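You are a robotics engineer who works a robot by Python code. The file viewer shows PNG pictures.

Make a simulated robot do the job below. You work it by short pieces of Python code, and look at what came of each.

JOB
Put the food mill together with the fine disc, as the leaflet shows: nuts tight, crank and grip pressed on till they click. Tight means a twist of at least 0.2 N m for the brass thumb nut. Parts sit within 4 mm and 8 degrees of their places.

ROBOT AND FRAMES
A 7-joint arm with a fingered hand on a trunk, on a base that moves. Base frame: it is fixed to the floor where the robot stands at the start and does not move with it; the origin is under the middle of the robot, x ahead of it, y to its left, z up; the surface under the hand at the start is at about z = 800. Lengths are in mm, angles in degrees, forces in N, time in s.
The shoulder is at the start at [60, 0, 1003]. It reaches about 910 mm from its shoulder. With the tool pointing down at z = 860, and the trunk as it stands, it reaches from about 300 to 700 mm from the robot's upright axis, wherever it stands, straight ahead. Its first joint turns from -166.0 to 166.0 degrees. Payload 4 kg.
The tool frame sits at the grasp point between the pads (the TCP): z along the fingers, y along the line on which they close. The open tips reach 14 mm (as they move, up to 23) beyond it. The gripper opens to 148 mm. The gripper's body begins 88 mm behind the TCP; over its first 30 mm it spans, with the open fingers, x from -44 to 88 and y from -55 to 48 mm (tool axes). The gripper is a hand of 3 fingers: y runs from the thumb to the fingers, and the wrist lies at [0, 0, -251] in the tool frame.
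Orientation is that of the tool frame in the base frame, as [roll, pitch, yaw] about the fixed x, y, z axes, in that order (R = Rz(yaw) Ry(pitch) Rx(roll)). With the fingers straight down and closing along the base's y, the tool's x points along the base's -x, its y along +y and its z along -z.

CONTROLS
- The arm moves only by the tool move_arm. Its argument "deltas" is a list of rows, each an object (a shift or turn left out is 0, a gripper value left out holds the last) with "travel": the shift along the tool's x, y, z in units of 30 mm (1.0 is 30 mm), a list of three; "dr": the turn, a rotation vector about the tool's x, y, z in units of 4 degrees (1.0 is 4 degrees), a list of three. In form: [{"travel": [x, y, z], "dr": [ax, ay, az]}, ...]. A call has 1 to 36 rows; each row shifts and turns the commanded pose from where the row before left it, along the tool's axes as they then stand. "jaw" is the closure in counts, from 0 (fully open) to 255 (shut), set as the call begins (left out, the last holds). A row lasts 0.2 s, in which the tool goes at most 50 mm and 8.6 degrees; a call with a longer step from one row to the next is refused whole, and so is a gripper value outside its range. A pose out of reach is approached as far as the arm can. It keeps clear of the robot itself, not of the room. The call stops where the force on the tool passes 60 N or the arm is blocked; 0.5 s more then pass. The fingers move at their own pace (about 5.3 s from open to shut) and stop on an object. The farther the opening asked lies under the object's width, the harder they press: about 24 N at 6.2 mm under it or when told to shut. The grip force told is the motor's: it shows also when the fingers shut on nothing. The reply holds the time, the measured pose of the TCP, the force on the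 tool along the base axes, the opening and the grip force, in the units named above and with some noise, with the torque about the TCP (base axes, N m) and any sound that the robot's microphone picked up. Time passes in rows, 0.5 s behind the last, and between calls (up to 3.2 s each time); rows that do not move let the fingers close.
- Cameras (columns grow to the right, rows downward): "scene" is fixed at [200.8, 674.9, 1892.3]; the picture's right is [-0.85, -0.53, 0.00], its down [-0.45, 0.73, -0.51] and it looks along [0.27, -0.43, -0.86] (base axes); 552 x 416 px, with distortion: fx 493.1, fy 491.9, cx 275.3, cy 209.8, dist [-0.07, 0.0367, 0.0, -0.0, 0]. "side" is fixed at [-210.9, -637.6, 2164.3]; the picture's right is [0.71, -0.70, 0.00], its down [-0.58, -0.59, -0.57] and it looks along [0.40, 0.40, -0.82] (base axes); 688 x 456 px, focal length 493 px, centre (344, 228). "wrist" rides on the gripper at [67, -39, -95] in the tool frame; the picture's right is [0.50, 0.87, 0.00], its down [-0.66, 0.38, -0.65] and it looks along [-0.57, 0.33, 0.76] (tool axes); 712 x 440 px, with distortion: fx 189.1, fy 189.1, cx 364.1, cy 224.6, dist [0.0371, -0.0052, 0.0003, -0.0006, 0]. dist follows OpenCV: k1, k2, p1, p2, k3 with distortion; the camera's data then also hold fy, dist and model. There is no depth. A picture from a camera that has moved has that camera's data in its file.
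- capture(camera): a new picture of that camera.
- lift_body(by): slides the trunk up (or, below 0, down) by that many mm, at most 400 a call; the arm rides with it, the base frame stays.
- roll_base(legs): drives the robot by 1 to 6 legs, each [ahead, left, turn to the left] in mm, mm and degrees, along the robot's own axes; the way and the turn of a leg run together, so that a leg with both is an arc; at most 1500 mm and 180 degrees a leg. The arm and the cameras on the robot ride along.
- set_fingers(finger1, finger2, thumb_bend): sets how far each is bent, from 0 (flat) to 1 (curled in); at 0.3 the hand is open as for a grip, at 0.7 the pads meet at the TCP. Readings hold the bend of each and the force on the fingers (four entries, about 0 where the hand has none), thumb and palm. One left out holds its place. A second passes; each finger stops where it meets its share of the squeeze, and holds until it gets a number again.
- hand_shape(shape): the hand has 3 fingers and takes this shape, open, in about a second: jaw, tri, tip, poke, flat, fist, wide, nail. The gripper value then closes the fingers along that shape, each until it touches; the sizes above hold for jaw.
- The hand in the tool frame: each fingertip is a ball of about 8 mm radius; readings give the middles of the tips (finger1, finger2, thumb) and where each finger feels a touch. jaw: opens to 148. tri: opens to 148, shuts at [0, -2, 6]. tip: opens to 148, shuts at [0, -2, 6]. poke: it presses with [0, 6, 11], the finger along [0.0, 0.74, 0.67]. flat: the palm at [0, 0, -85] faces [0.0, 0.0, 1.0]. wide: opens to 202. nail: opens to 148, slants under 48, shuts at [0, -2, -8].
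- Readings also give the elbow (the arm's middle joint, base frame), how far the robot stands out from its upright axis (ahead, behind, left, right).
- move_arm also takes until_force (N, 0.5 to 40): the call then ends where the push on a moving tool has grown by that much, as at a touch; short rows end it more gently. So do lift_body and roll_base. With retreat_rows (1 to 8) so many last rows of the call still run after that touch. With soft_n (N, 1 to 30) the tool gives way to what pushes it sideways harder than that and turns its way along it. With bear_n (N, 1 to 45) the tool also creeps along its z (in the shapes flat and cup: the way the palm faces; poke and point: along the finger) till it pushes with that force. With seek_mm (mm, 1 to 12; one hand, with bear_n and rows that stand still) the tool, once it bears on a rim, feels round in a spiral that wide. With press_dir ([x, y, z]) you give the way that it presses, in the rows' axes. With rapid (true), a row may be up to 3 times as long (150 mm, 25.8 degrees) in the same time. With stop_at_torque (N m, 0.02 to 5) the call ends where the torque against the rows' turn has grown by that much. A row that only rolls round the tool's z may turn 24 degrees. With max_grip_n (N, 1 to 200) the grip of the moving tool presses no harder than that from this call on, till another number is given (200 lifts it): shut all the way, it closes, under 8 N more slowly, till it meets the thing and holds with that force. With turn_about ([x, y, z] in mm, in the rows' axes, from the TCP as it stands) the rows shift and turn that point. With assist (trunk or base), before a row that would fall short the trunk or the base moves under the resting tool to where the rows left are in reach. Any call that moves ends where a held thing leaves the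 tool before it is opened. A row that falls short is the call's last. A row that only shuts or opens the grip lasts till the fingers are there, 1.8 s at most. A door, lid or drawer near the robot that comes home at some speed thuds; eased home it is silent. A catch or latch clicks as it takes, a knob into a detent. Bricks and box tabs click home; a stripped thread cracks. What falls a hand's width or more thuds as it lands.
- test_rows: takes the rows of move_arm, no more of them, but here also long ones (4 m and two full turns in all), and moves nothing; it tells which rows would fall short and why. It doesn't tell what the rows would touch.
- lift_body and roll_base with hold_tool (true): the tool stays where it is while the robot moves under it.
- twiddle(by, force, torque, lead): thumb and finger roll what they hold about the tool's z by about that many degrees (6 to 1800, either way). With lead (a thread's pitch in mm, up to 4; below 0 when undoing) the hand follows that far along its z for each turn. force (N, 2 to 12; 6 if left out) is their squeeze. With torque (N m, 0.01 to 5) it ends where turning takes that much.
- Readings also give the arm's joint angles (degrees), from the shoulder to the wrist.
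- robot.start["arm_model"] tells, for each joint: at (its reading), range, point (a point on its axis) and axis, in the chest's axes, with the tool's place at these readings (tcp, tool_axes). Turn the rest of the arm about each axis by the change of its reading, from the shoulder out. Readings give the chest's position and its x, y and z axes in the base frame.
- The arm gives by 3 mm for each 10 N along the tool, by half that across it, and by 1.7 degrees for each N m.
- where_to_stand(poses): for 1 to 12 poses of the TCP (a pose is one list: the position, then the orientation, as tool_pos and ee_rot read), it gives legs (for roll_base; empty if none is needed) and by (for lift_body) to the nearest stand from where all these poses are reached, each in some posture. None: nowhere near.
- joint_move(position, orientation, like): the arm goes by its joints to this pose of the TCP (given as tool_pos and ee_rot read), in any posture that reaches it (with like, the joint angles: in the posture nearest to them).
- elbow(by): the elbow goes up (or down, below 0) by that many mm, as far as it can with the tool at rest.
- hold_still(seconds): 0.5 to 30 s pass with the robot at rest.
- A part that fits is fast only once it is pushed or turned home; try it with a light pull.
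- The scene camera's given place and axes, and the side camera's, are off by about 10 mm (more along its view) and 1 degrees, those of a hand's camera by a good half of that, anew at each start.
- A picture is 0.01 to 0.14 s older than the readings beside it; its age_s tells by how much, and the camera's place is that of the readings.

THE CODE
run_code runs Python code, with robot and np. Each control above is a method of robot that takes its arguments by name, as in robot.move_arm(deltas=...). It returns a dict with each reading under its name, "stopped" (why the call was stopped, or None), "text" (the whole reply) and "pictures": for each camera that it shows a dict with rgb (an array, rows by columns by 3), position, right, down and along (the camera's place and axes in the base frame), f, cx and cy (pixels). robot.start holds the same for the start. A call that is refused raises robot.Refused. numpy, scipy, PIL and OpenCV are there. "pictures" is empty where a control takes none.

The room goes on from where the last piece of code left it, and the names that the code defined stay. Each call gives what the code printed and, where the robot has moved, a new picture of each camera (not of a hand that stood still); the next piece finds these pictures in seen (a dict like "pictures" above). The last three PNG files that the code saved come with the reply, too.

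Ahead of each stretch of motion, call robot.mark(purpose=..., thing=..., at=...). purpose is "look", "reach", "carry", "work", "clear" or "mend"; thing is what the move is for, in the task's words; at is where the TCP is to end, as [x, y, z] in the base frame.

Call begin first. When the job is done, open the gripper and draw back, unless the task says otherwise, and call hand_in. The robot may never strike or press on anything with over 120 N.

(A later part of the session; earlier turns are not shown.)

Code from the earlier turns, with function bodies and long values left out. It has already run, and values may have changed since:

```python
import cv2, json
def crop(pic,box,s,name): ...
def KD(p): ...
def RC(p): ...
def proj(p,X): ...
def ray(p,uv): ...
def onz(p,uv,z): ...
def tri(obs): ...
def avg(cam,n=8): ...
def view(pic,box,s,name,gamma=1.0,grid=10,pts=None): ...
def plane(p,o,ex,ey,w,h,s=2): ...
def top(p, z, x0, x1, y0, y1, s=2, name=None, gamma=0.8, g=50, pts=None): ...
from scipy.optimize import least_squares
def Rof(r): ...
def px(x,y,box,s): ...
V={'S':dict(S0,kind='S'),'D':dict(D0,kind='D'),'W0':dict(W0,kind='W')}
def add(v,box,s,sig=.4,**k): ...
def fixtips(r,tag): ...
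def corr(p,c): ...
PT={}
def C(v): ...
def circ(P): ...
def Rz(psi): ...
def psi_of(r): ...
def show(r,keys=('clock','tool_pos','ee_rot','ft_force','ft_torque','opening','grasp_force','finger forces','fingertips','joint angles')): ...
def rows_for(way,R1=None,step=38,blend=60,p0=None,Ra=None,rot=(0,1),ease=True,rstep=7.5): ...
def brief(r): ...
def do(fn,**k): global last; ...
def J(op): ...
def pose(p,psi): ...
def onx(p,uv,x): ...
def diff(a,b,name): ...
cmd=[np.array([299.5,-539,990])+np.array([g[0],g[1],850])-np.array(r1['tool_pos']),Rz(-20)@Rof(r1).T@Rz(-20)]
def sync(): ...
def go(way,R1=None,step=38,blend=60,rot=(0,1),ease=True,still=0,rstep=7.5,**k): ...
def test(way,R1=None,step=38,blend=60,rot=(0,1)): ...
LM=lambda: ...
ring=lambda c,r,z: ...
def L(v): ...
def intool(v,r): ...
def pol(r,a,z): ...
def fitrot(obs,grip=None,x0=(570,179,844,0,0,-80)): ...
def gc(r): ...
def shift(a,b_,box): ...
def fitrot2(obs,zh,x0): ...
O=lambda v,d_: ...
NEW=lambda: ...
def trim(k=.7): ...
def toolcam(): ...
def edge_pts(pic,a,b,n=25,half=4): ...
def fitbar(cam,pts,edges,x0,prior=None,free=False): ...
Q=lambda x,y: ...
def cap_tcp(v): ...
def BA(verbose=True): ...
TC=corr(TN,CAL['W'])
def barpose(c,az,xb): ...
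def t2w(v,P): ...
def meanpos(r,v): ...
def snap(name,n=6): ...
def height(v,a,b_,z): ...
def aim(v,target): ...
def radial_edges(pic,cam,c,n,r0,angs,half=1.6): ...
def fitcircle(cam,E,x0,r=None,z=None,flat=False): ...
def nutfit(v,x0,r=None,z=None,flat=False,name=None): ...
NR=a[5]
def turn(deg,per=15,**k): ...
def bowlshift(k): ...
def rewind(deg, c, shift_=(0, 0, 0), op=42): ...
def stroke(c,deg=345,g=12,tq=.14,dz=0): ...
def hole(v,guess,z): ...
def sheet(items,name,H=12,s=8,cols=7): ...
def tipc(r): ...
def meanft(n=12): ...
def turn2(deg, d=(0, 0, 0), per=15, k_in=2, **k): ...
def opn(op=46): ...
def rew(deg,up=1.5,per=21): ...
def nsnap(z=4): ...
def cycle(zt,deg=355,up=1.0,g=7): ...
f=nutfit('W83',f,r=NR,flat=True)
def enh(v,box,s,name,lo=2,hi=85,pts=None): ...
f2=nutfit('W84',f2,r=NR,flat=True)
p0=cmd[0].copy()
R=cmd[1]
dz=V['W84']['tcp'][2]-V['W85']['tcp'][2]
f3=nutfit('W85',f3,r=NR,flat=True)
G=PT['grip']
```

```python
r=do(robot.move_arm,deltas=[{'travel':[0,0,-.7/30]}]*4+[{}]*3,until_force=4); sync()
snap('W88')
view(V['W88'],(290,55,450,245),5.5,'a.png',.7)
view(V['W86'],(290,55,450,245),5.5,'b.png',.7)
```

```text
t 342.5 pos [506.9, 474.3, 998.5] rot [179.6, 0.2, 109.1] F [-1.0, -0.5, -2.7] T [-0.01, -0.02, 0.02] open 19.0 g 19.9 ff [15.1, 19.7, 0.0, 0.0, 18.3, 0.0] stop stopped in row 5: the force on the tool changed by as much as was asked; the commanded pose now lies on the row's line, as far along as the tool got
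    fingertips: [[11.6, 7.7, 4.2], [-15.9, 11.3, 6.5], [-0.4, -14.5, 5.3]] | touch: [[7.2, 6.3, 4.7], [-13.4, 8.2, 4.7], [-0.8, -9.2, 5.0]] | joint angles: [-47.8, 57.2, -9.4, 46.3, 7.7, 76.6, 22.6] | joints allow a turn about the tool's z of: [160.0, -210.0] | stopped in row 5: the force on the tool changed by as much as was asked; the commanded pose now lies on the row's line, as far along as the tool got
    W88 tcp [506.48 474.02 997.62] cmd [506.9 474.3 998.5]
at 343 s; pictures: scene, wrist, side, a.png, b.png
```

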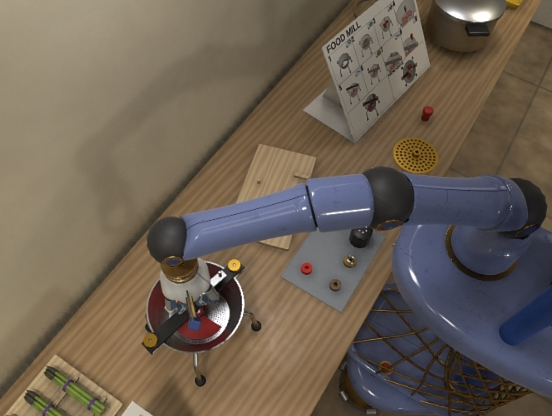

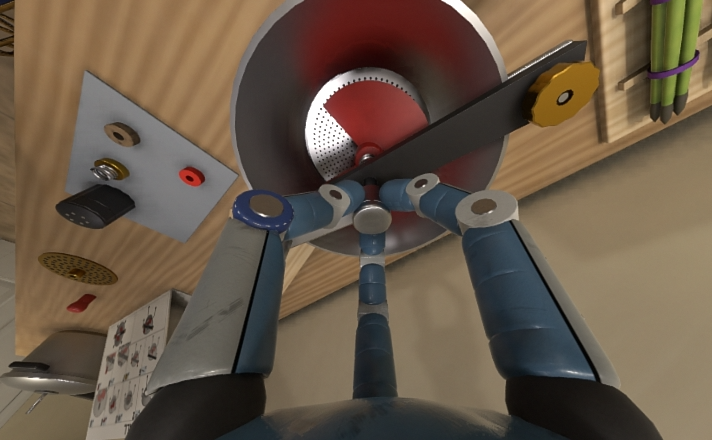

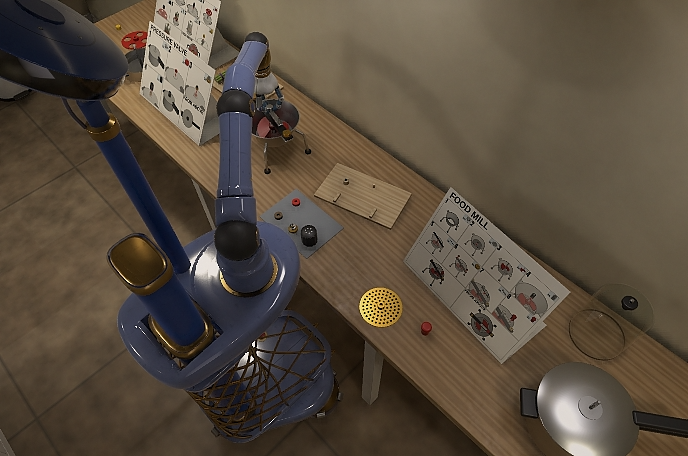

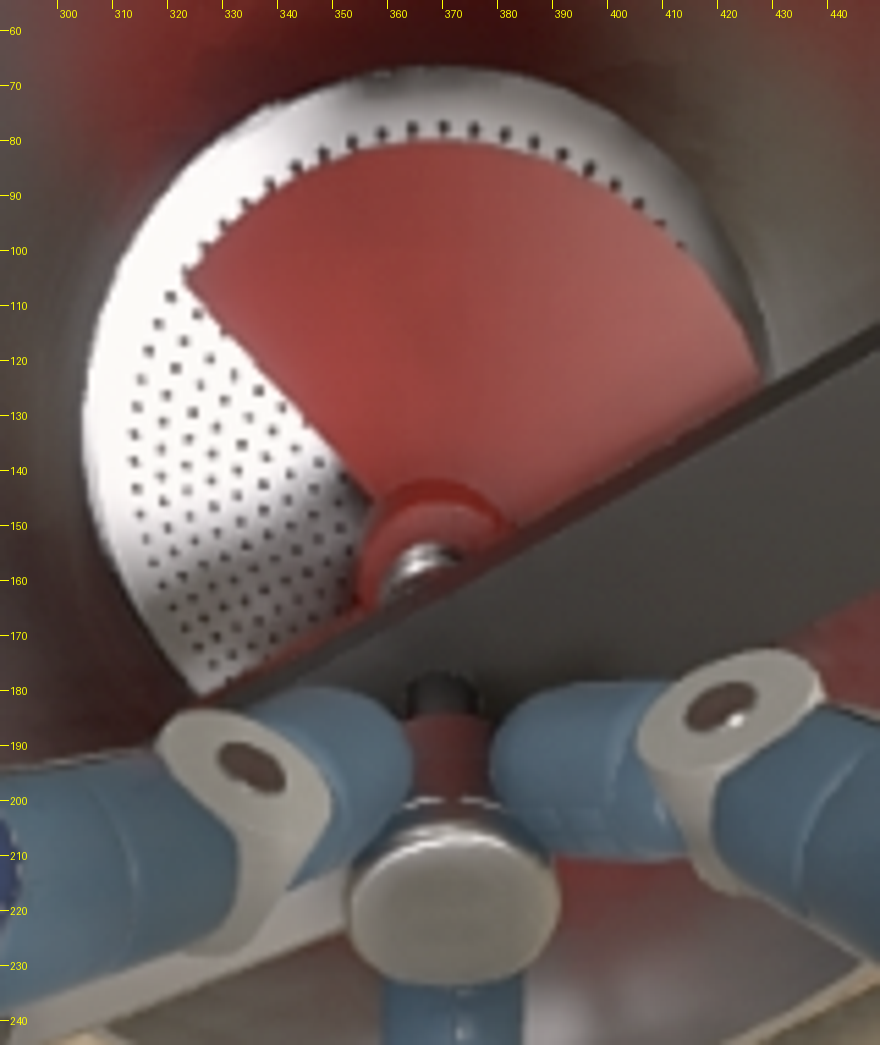

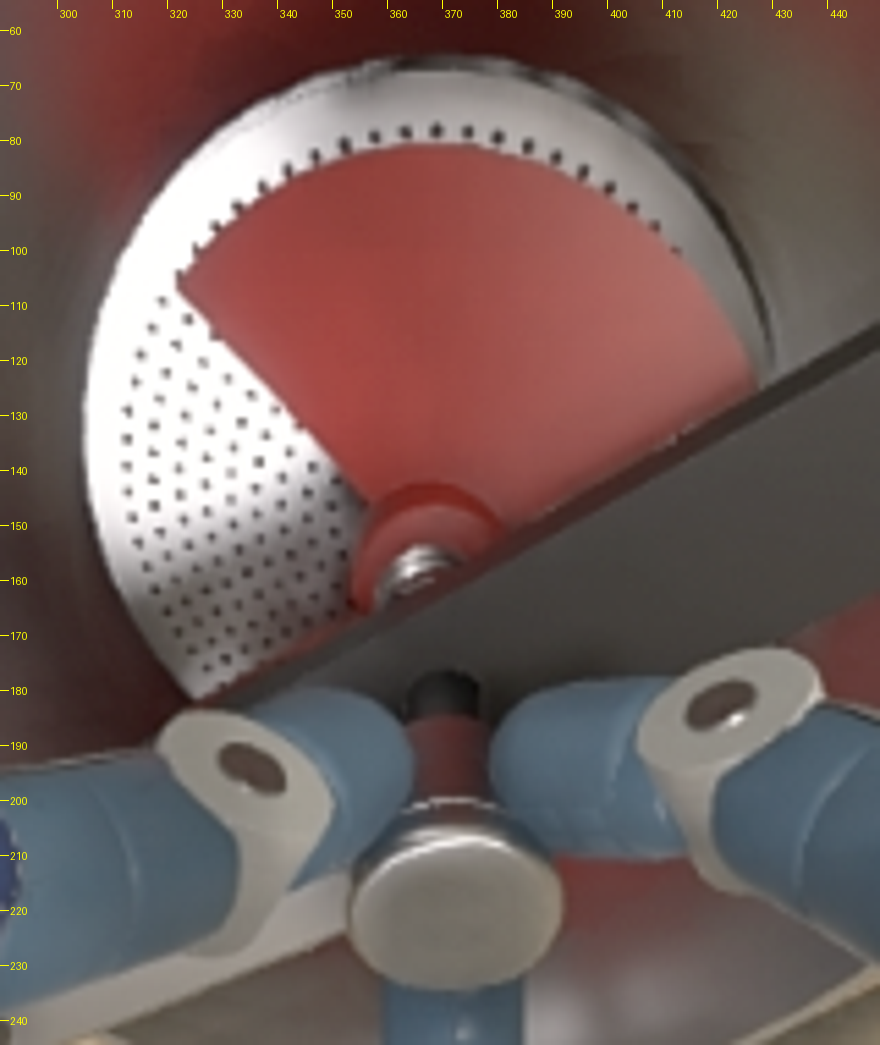

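```python
for v in('W86','W88'):
    f4=nutfit(v,[*onz(TC,(570,95) if v=='W86' else (565,97),25),0,0,NR],r=NR,flat=True); f4=nutfit(v,f4,r=NR,flat=True); f4=nutfit(v,f4,r=NR,flat=True); print(f[:3]-f4[:3])
robot.mark(purpose='clear',thing='crank',at=(cmd[0]+[0,0,45]).round(1).tolist())
r=do(robot.move_arm,deltas=[{'travel':[0,0,1.8/30]}]+[{}]*4,jaw=J(50))
if max(r['finger forces'])>.6: r=do(robot.move_arm,deltas=[{}]*2)
assert max(r['finger forces'])<1
sync(); snap('W89')
way=[cmd[0]+[0,0,62],[470,250,1060],[370,-250,980],G+[0,0,100],G+[0,0,30]]
test(way,Rz(-132),rot=(.1,.95))
view(V['W89'],(250,55,450,265),5,'a.png',.7)
```

```text
W86 [93.06 58.43 23.81  0.11 -0.43 13.42] [0.24 0.61 0.74 0.23 0.49 0.05] 59.3
W86 [93.08 58.46 23.82  0.12 -0.5  13.42] [0.24 0.62 0.76 0.23 0.54 0.05] 60.0
W86 [93.06 58.43 23.81  0.12 -0.37 13.42] [0.23 0.6  0.72 0.23 0.44 0.05] 58.4
[ 4.03  1.32 45.44]
W88 [91.44 56.85 23.37  0.32 -1.87 13.41] [0.28 0.8  1.   0.41 0.72 0.06] 88.8
W88 [91.38 56.7  23.16  0.22 -1.98 13.41] [0.28 0.79 0.99 0.32 0.72 0.06] 89.2
W88 [91.43 56.85 23.33  0.28 -1.91 13.41] [0.29 0.8  1.   0.37 0.73 0.06] 88.7
[ 5.66  2.9  45.93]
t 343.8 pos [507.1, 474.2, 994.7] rot [179.5, 0.1, 109.1] F [0.0, -0.2, -0.9] T [0.0, 0.01, 0.0] open 49.9 g 0.0 ff [0.0, 0.0, 0.0, 0.0, 0.1, 0.0] stop None
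    mean force: [-0.19, 0.07, 0.43] | fingertips: [[27.9, 15.9, 5.6], [-29.0, 17.5, 6.4], [0.4, -33.2, 6.7]] | joint angles: [-47.8, 57.4, -9.3, 46.3, 7.8, 76.5, 22.6] | joints allow a turn about the tool's z of: [160.0, -210.0]
    W89 tcp [506.27 474.61 995.21] cmd [507.1 474.2 994.7]
29 every row is in reach
fingertips at the last pose, as now bent (base frame): [[367.0, -388.0, 864.0], [330.0, -431.0, 864.0], [312.0, -376.0, 864.0]]
at 344 s; pictures: scene, wrist, side, a.png
```

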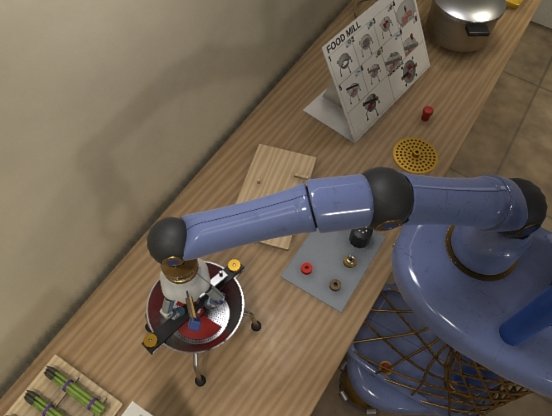

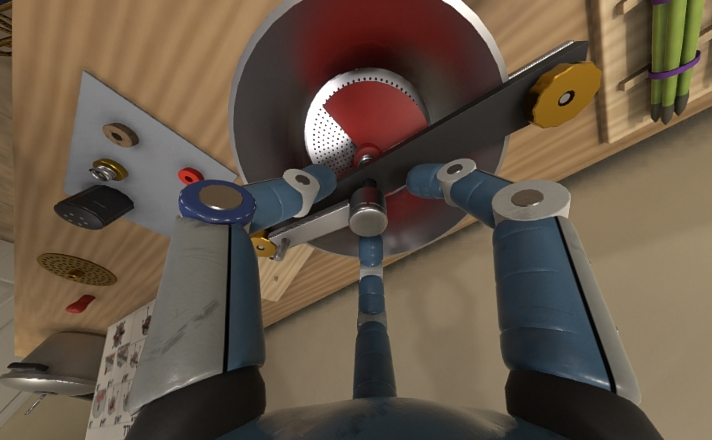

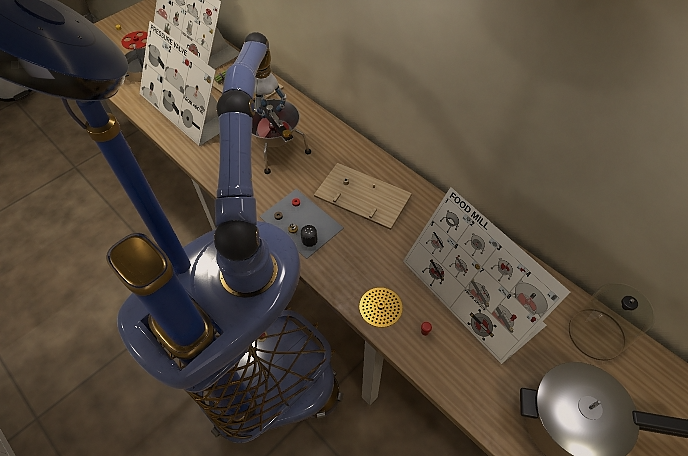

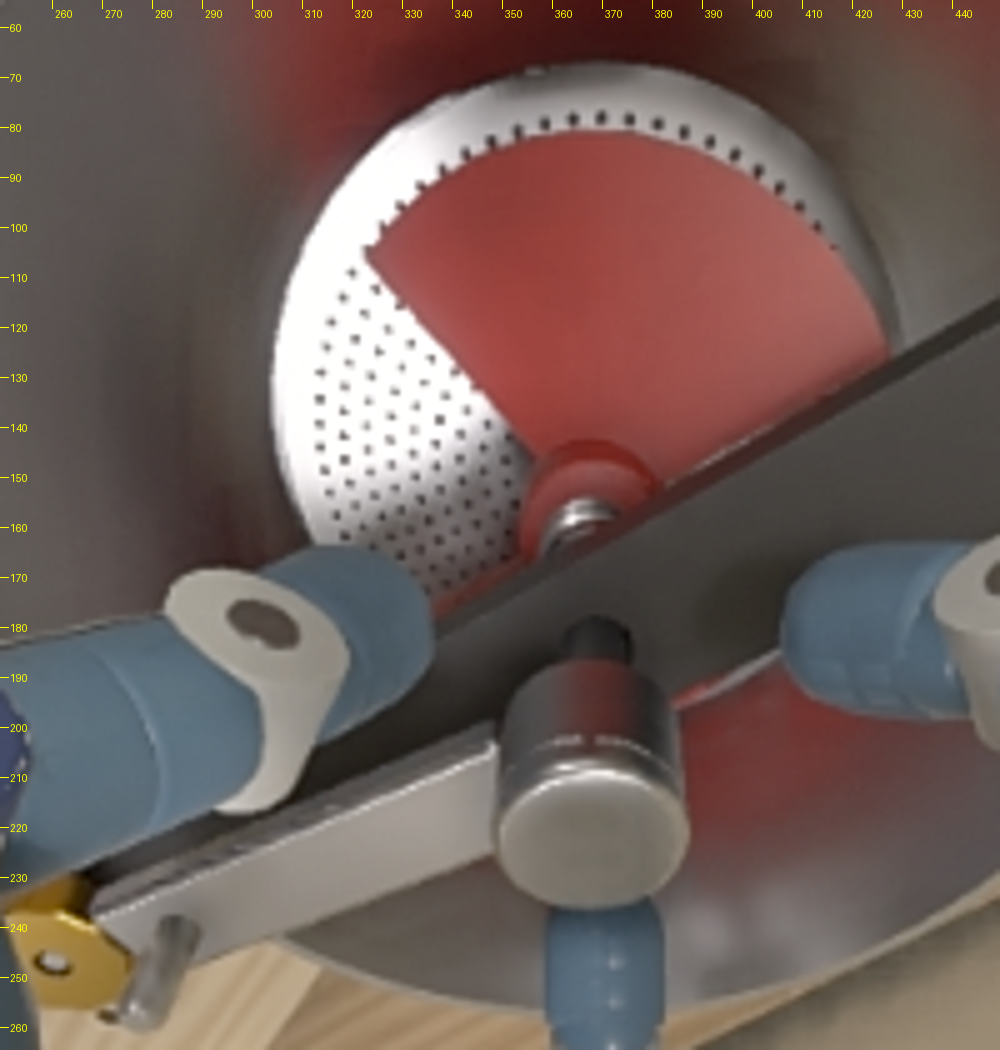

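```python
robot.mark(purpose='reach',thing='grip',at=(G+[0,0,-2]).round(1).tolist())
r=go(way,Rz(-132),rot=(.1,.95),step=42)
snap('W90'); V['S27']=dict(avg('scene'),kind='S'); V['D19']=dict(avg('side'),kind='D')
view(V['W90'],(315,130,425,230),10,'a.png',.7,pts=proj(L('W90'),[G,G*[1,1,0]+[0,0,800]]))
view(V['S27'],(175,250,250,320),14,'b.png',.8)
view(V['D19'],(250,92,305,147),18,'c.png',.8)
```

```text
t 349.5 pos [335.1, -398.4, 870.8] rot [179.8, 0.1, 47.9] F [-0.4, 0.4, 0.0] T [-0.04, 0.01, 0.0] open 50.4 g 0.1 ff [0.0, 0.1, 0.0, 0.1, 0.1, 0.1] stop None
    fingertips: [[28.8, 16.0, 5.3], [-29.0, 17.5, 6.4], [0.4, -33.2, 6.7]] | joint angles: [37.5, 50.7, -30.3, 92.1, 32.8, 46.2, -38.9] | joints allow a turn about the tool's z of: [230.0, -200.0]
    W90 tcp [ 334.52 -398.93  870.78] cmd [ 337.42 -398.14  867.66]
at 349 s; pictures: scene, wrist, side, a.png, b.png, c.png
```

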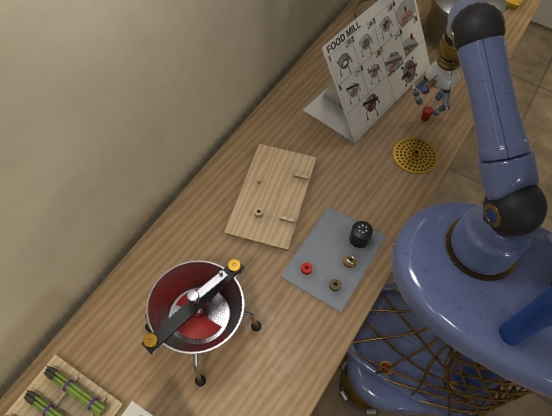

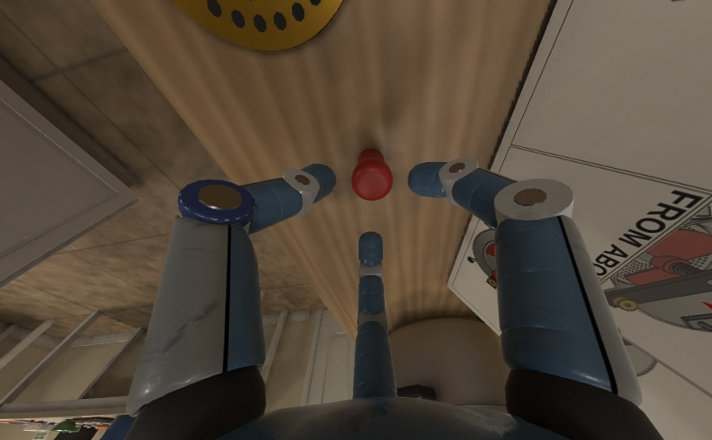

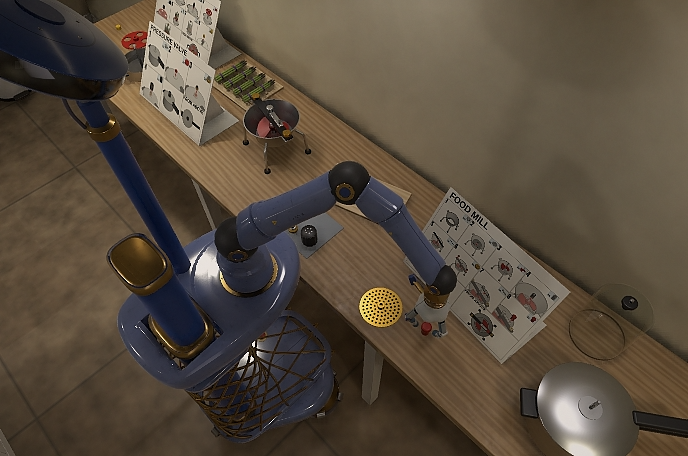

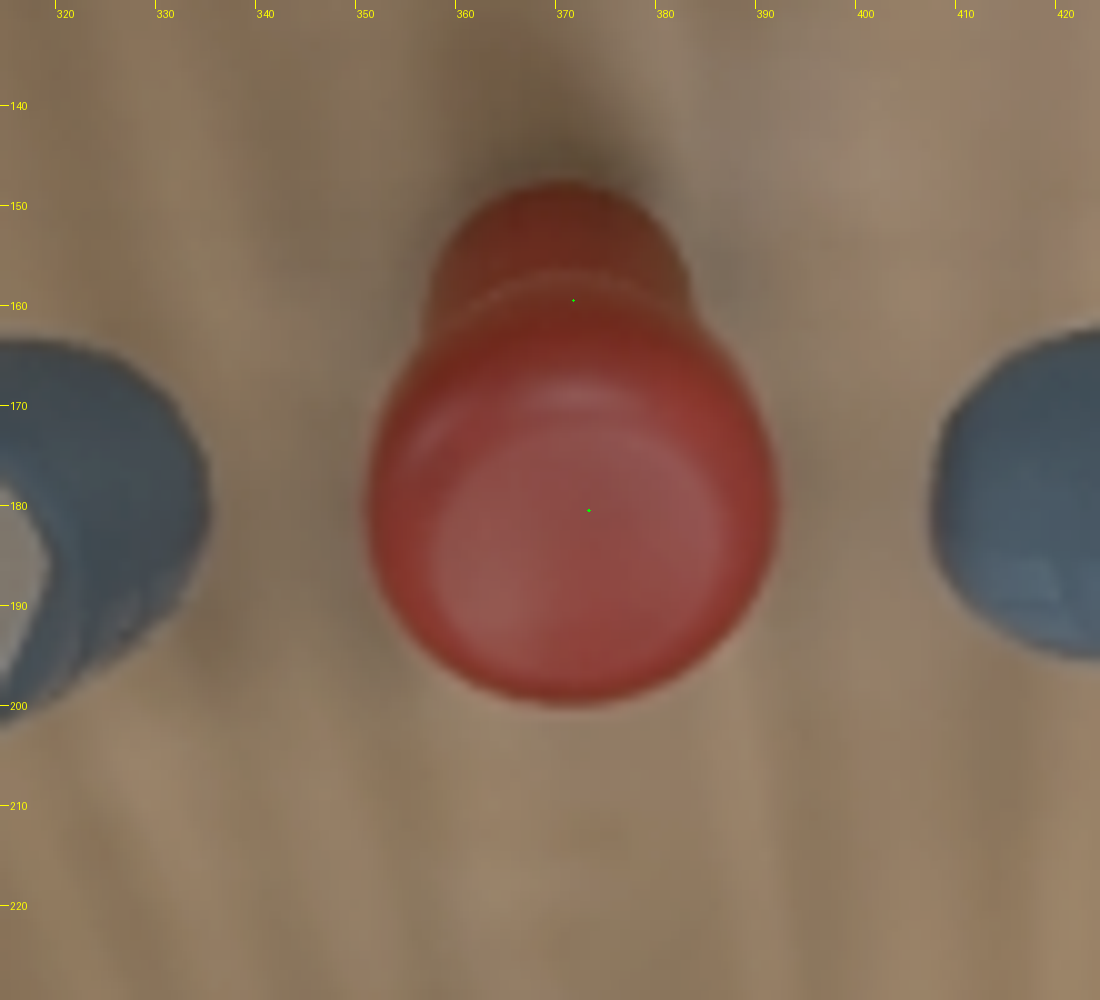

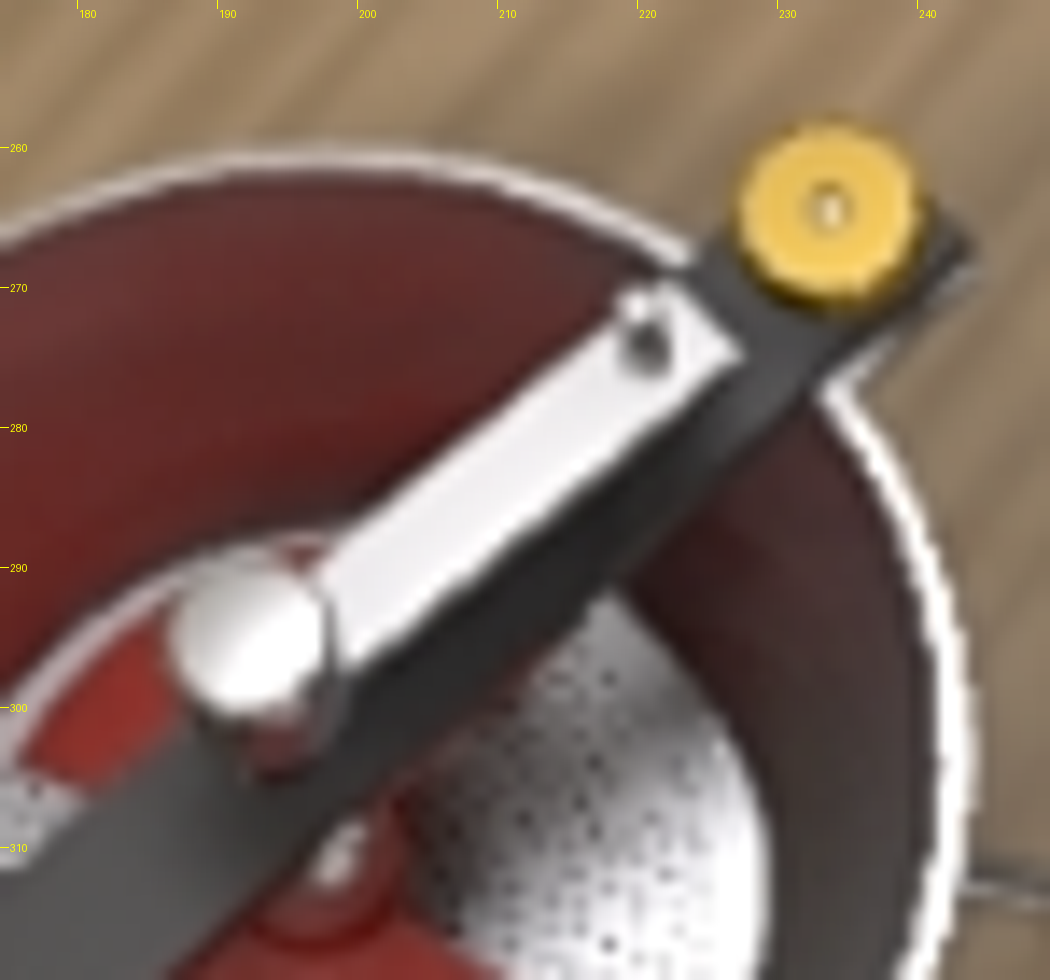

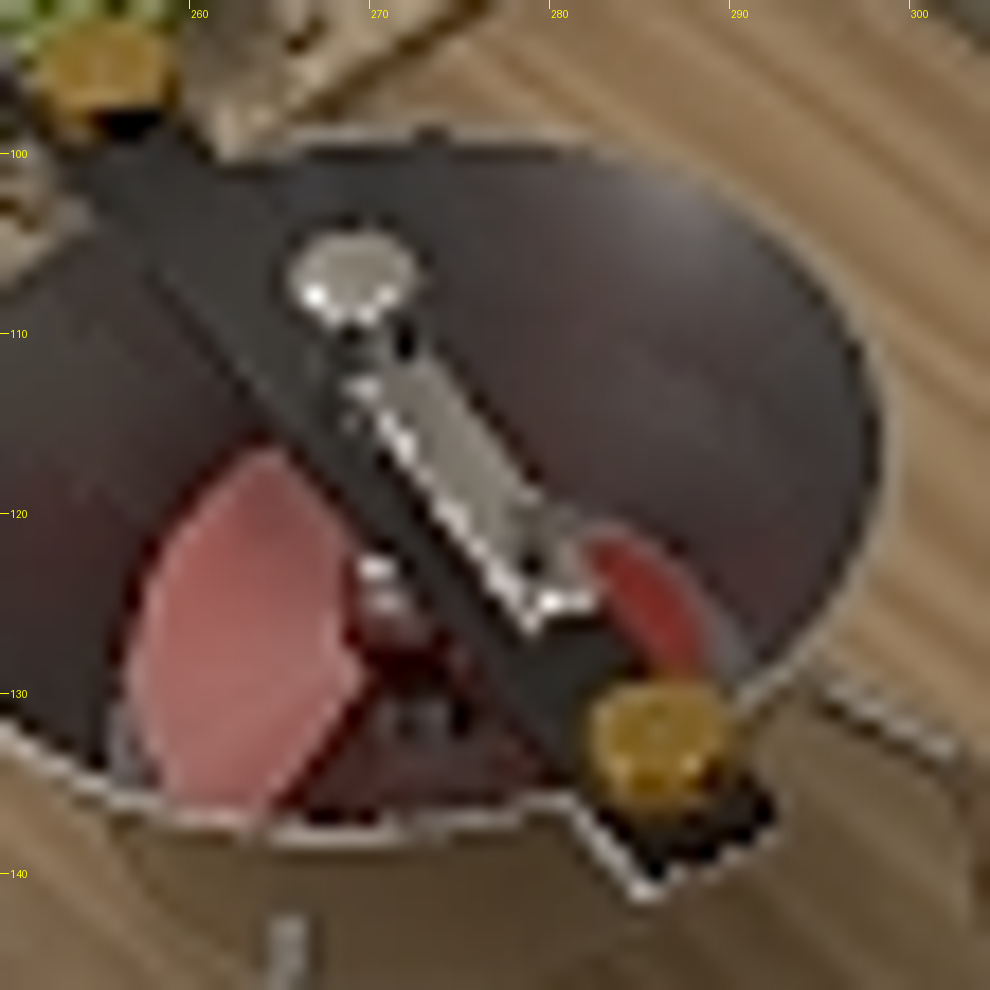

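```python
bx=(315,130,425,230)
Pb=np.array([onz(TC,px(*p,bx,10),70.8) for p in[(562,180),(500,192),(455,228),(432,275),(622,194),(665,230),(688,275)]])[:,:2]
s=least_squares(lambda c:np.linalg.norm(Pb-c[:2],axis=1)-c[2],[0,0,12]).x; print('base',s)
for z in(28,30,32,34): print(z,onz(TC,px(576,560,bx,10),z),np.linalg.norm(onz(TC,px(432,556,bx,10),z)-onz(TC,px(725,550,bx,10),z))/2)
def gripsil(c,z0,rs,rh,H,h0,fi):
    prof=[(rs,0),(rs,h0)]+[(rh-fi+fi*np.sin(a),h0+fi-fi*np.cos(a)) for a in np.linspace(0,np.pi/2,5)]+[(rh-fi+fi*np.cos(a),H-fi+fi*np.sin(a)) for a in np.linspace(0,np.pi/2,5)]
    t=np.radians(np.arange(0,360,3))
    return [proj(TC,np.c_[c[0]+r_*np.cos(t),c[1]+r_*np.sin(t),0*t+z0-h_]) for r_,h_ in prof]
pts=np.array([px(*p,bx,10) for p in[(365,508),(780,505),(570,708),(410,635),(735,635),(380,425),(760,410),(425,345),(715,340),(570,270),(490,290),(650,288),(480,688),(660,690)]])
def res(q):
    hull=cv2.convexHull(np.concatenate(gripsil(q[:2],70.8,s[2],q[2],q[3],q[4],q[5])[2:]).astype(np.float32)*10)
    return np.r_[[cv2.pointPolygonTest(hull,tuple(map(float,p*10)),True)/10 for p in pts],(q[:2]-s[:2])*2,(q[5]-4.5)*.5]
q=least_squares(res,[*s[:2],16,40,22,4.5],diff_step=1e-2); print(q.x,q.fun.round(1))
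bs=(175,250,250,320); bd=(250,92,305,147)
print('hub',tri([(C('S'),px(248,634,bs,14)),(C('D'),px(353,277,bd,18))]))
print('nut',tri([(C('S'),px(829,209,bs,14)),(C('D'),px(658,733,bd,18))]))
for z in(996,998,1000): print(onz(C('S'),px(637,303,bs,14),z))
print('pin',tri([(C('S'),px(637,303,bs,14)),(L('W89'),px(138,1015,(250,55,450,265),5))]))
print('nut',tri([(C('S'),px(829,209,bs,14)),(L('W89'),px(52,962,(250,55,450,265),5))]))
```

```text
base [ 0.74  1.04 11.65]
28 [ 0.98  1.24 28.  ] 10.353763439444268
30 [ 0.05  1.87 30.  ] 10.527074797973608
32 [-0.89  2.51 32.  ] 10.700386156502951
34 [-1.82  3.15 34.  ] 10.87369751503229
[ 0.84  1.18 14.91 42.49 24.76  4.62] [-0.3 -0.2  0.   0.1 -0.2  0.2 -0.   0.4  0.4 -0.4 -0.1 -0.1  0.2 -0.1  0.2  0.3  0.1]
hub (array([509.09, 469.56, 999.43]), [array([0.1, 0.1]), array([ 0.1, -0.1])])
nut (array([487.67, 361.53, 969.23]), [array([0.1, 0.1]), array([ 0.1, -0.1])])
[494.41 397.7  996.  ]
[493.76 398.31 998.  ]
[ 493.11  398.92 1000.  ]
pin (array([492.83, 398.69, 999.31]), [array([0.2, 0.1]), array([0.6, 0.4])])
nut (array([487.39, 361.91, 970.61]), [array([0.1, 0. ]), array([0.1, 0.1])])
at 349 s; pictures: none, as the robot has not moved
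```

```python
d=np.array([2.6,-.8,51.3]); p0=cmd[0].copy(); R=cmd[1]
r=go([p0+R@(d*[1,1,.3]),p0+R@d],step=14,blend=5)
snap('W91')
view(V['W91'],(315,165,425,275),9,'a.png',.7,pts=np.concatenate([c[::4] for c in gripsil([-2,1.9],18.7,11.65,14.9,42.5,24.8,4.6)[::11]]))
```

```text
t 351.1 pos [336.1, -395.2, 816.5] rot [179.8, 0.1, 47.9] F [-0.2, 0.3, -0.7] T [0.01, 0.0, -0.01] open 50.4 g 0.1 ff [0.0, 0.0, 0.0, 0.1, 0.0, 0.0] stop None
    fingertips: [[28.8, 16.0, 5.3], [-29.0, 17.5, 6.4], [0.4, -33.2, 6.7]] | joint angles: [39.3, 56.1, -26.8, 91.8, 35.2, 40.6, -40.3] | joints allow a turn about the tool's z of: [230.0, -200.0]
    W91 tcp [ 336.18 -395.29  817.44] cmd [ 338.57 -395.68  816.36]
at 351 s; pictures: scene, wrist, side, a.png
```

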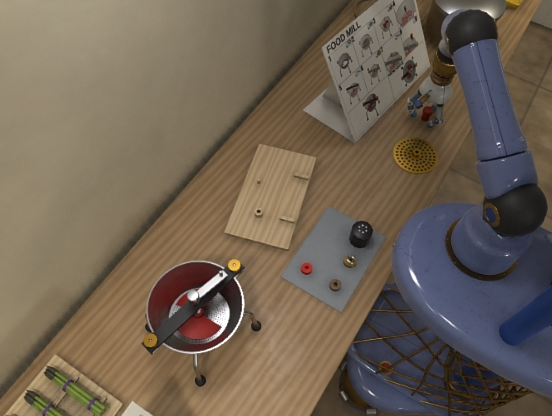

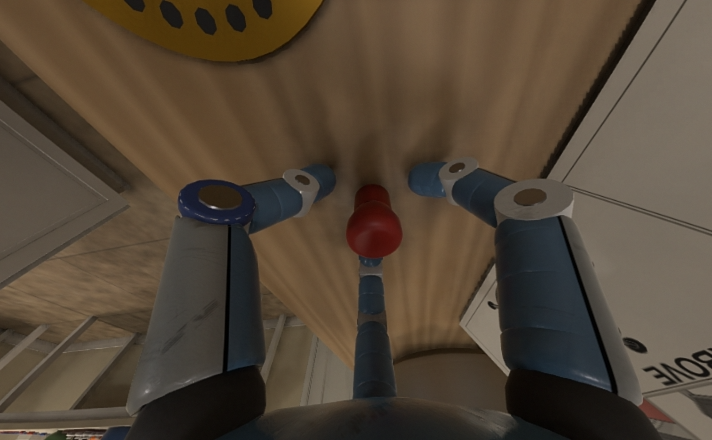

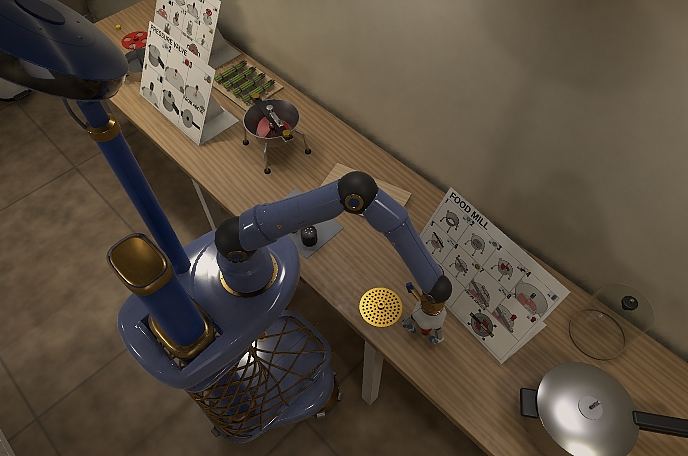

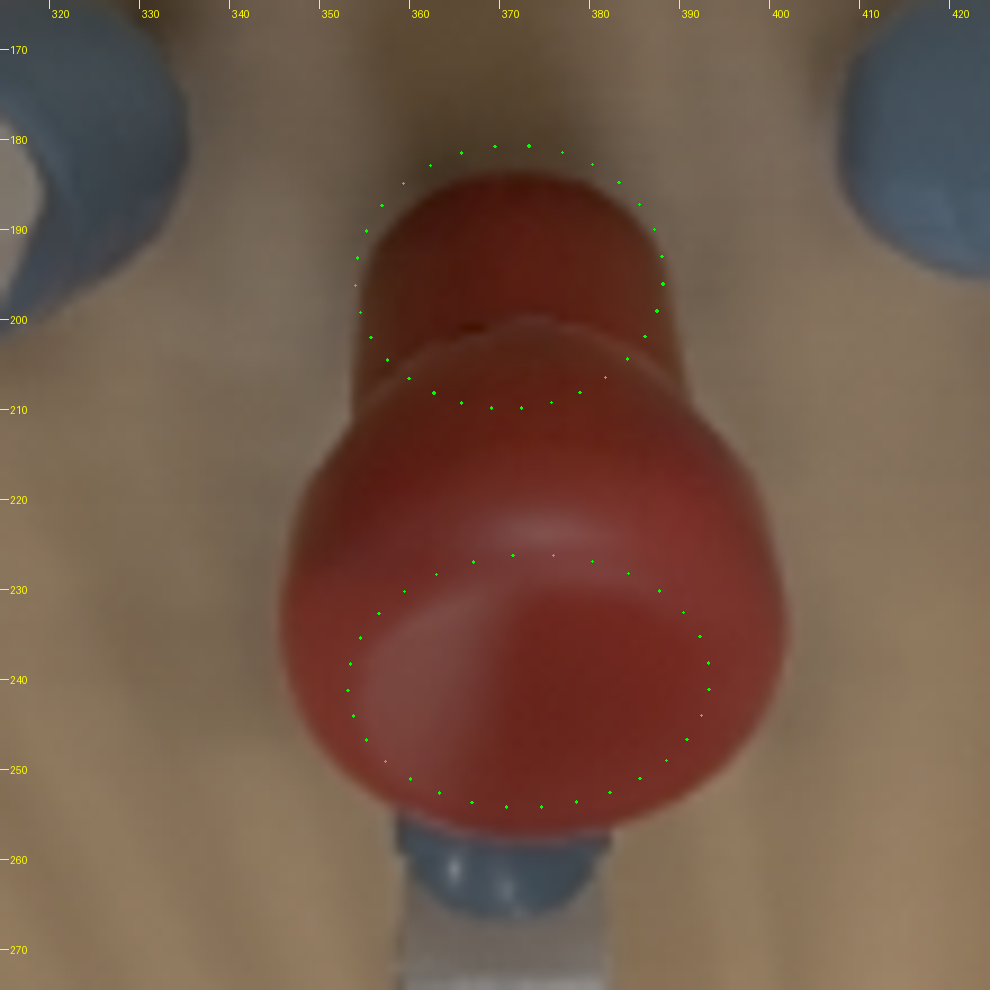

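```python
r=do(robot.move_arm,deltas=[{'travel':[-1.1/30,.8/30,0]}]+[{}]*6,jaw=255,max_grip_n=18); sync(); print(tipc(r))
snap('W92')
view(V['W92'],(315,165,425,275),9,'a.png',.7,pts=np.concatenate([c[::4] for c in gripsil([-2,1.9],17.2,11.65,14.9,42.5,24.8,4.6)[::11]]))
PIN=np.array([493.4,398.6,999.])
way=[cmd[0]+[0,0,90],[380,-200,1000],[480,330,1062],PIN+[0,0,45]]
test(way,Rz(-132))
```

```text
t 352.9 pos [336.9, -395.3, 819.0] rot [179.8, 0.1, 47.9] F [0.4, 0.0, -0.2] T [0.01, -0.03, -0.02] open 18.1 g 17.7 ff [13.6, 11.7, 0.1, 0.1, 13.1, 0.0] stop None
    mean force: [0.0, 0.04, 0.19] | fingertips: [[16.5, 9.0, 6.7], [-14.8, 8.8, 4.5], [-0.3, -13.9, 5.3]] | touch: [[10.9, 5.8, 5.1], [-9.8, 8.2, 4.7], [0.5, -8.5, 5.2]] | joint angles: [39.3, 56.2, -26.9, 91.5, 35.1, 40.8, -40.2] | joints allow a turn about the tool's z of: [230.0, -200.0]
(array([0.89, 2.84]), np.float64(16.78252351741446))
    W92 tcp [ 336.78 -395.63  818.7 ] cmd [ 336.9 -395.3  819. ]
26 every row is in reach
fingertips at the last pose, as now bent (base frame): [[512.0, 402.0, 1038.0], [491.0, 379.0, 1039.0], [484.0, 406.0, 1039.0]]
at 353 s; pictures: scene, wrist, side, a.png
```

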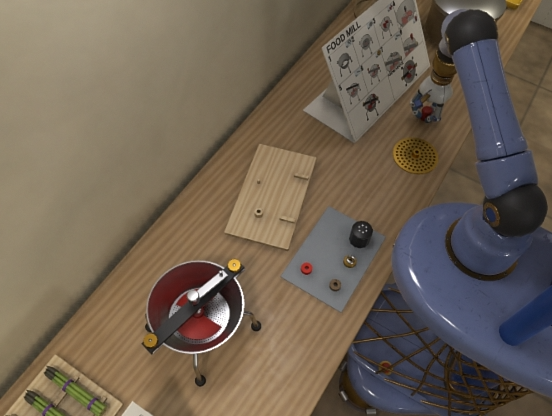

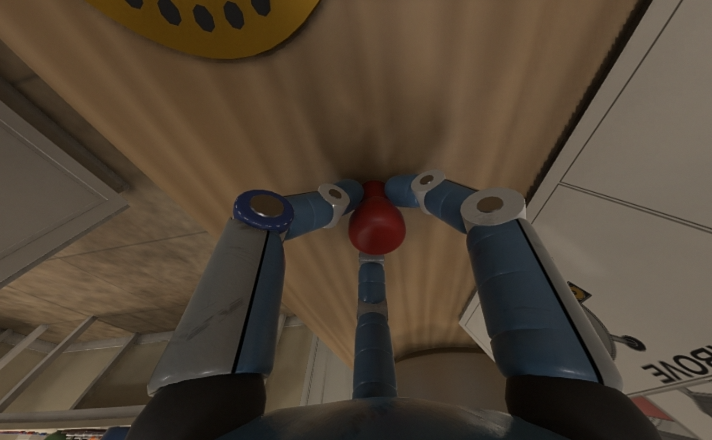

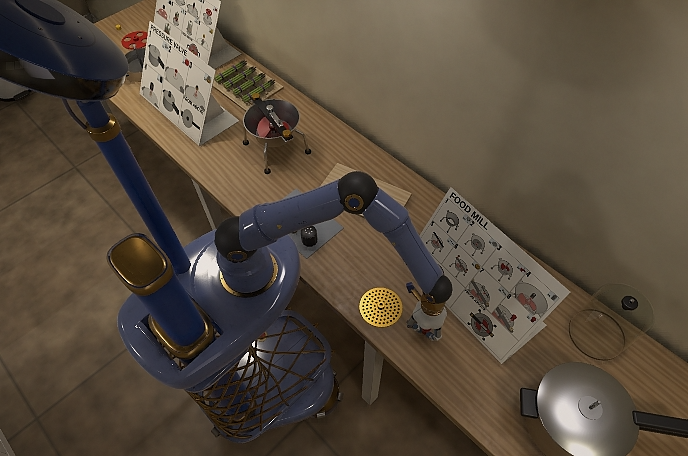

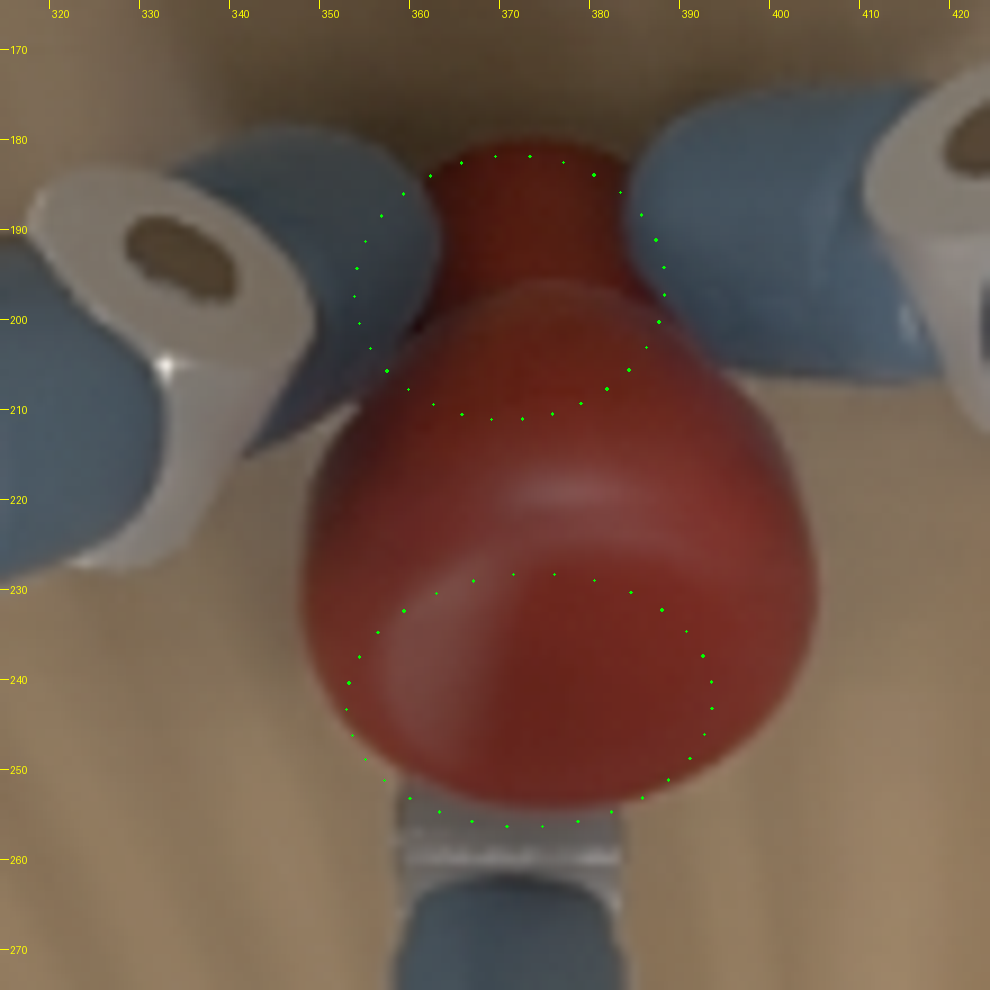

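```python
T=PIN-Rz(-132)@[-.3,2.6,0]
way=[cmd[0]+[0,0,90],[380,-200,1000],[480,330,1062],T+[0,0,47]]
robot.mark(purpose='carry',thing='grip',at=(T+[0,0,3]).round(1).tolist())
r=go(way,Rz(-132),step=42); print(tipc(r))
snap('W93'); V['S28']=dict(avg('scene'),kind='S')
view(V['W93'],(315,145,425,265),9,'a.png',.7,pts=np.concatenate([c[::4] for c in gripsil([-.3,2.6],18.3,11.65,14.9,42.5,24.8,4.6)[::11]]+[proj(L('W93'),[PIN,PIN-[0,0,16]])]))
view(V['W93'],(320,45,420,195),7,'b.png',.7,pts=proj(L('W93'),[[509.1,469.6,999.4]]))
view(V['S28'],(175,230,260,320),11,'c.png',.8,pts=proj(C('S'),[PIN]))
```

```text
t 358.2 pos [494.4, 398.6, 1045.3] rot [179.9, 0.2, 47.9] F [-0.2, -0.6, -0.4] T [-0.01, -0.01, -0.03] open 18.5 g 12.6 ff [12.9, 10.1, 0.1, 0.0, 11.3, 0.1] stop None
    fingertips: [[16.2, 8.2, 4.8], [-14.8, 8.8, 4.5], [-0.3, -13.9, 5.3]] | touch: [[10.9, 5.7, 5.7], [-9.5, 8.0, 4.6], [0.7, -8.9, 5.3]] | joint angles: [-52.7, 43.1, -23.7, 67.2, 16.5, 73.1, 72.8] | joints allow a turn about the tool's z of: [110.0, -270.0]
(array([0.59, 2.65]), np.float64(16.571208959360074))
    W93 tcp [ 493.26  398.99 1045.05] cmd [ 491.67  400.56 1046.  ]
at 358 s; pictures: scene, wrist, side, a.png, b.png, c.png
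```

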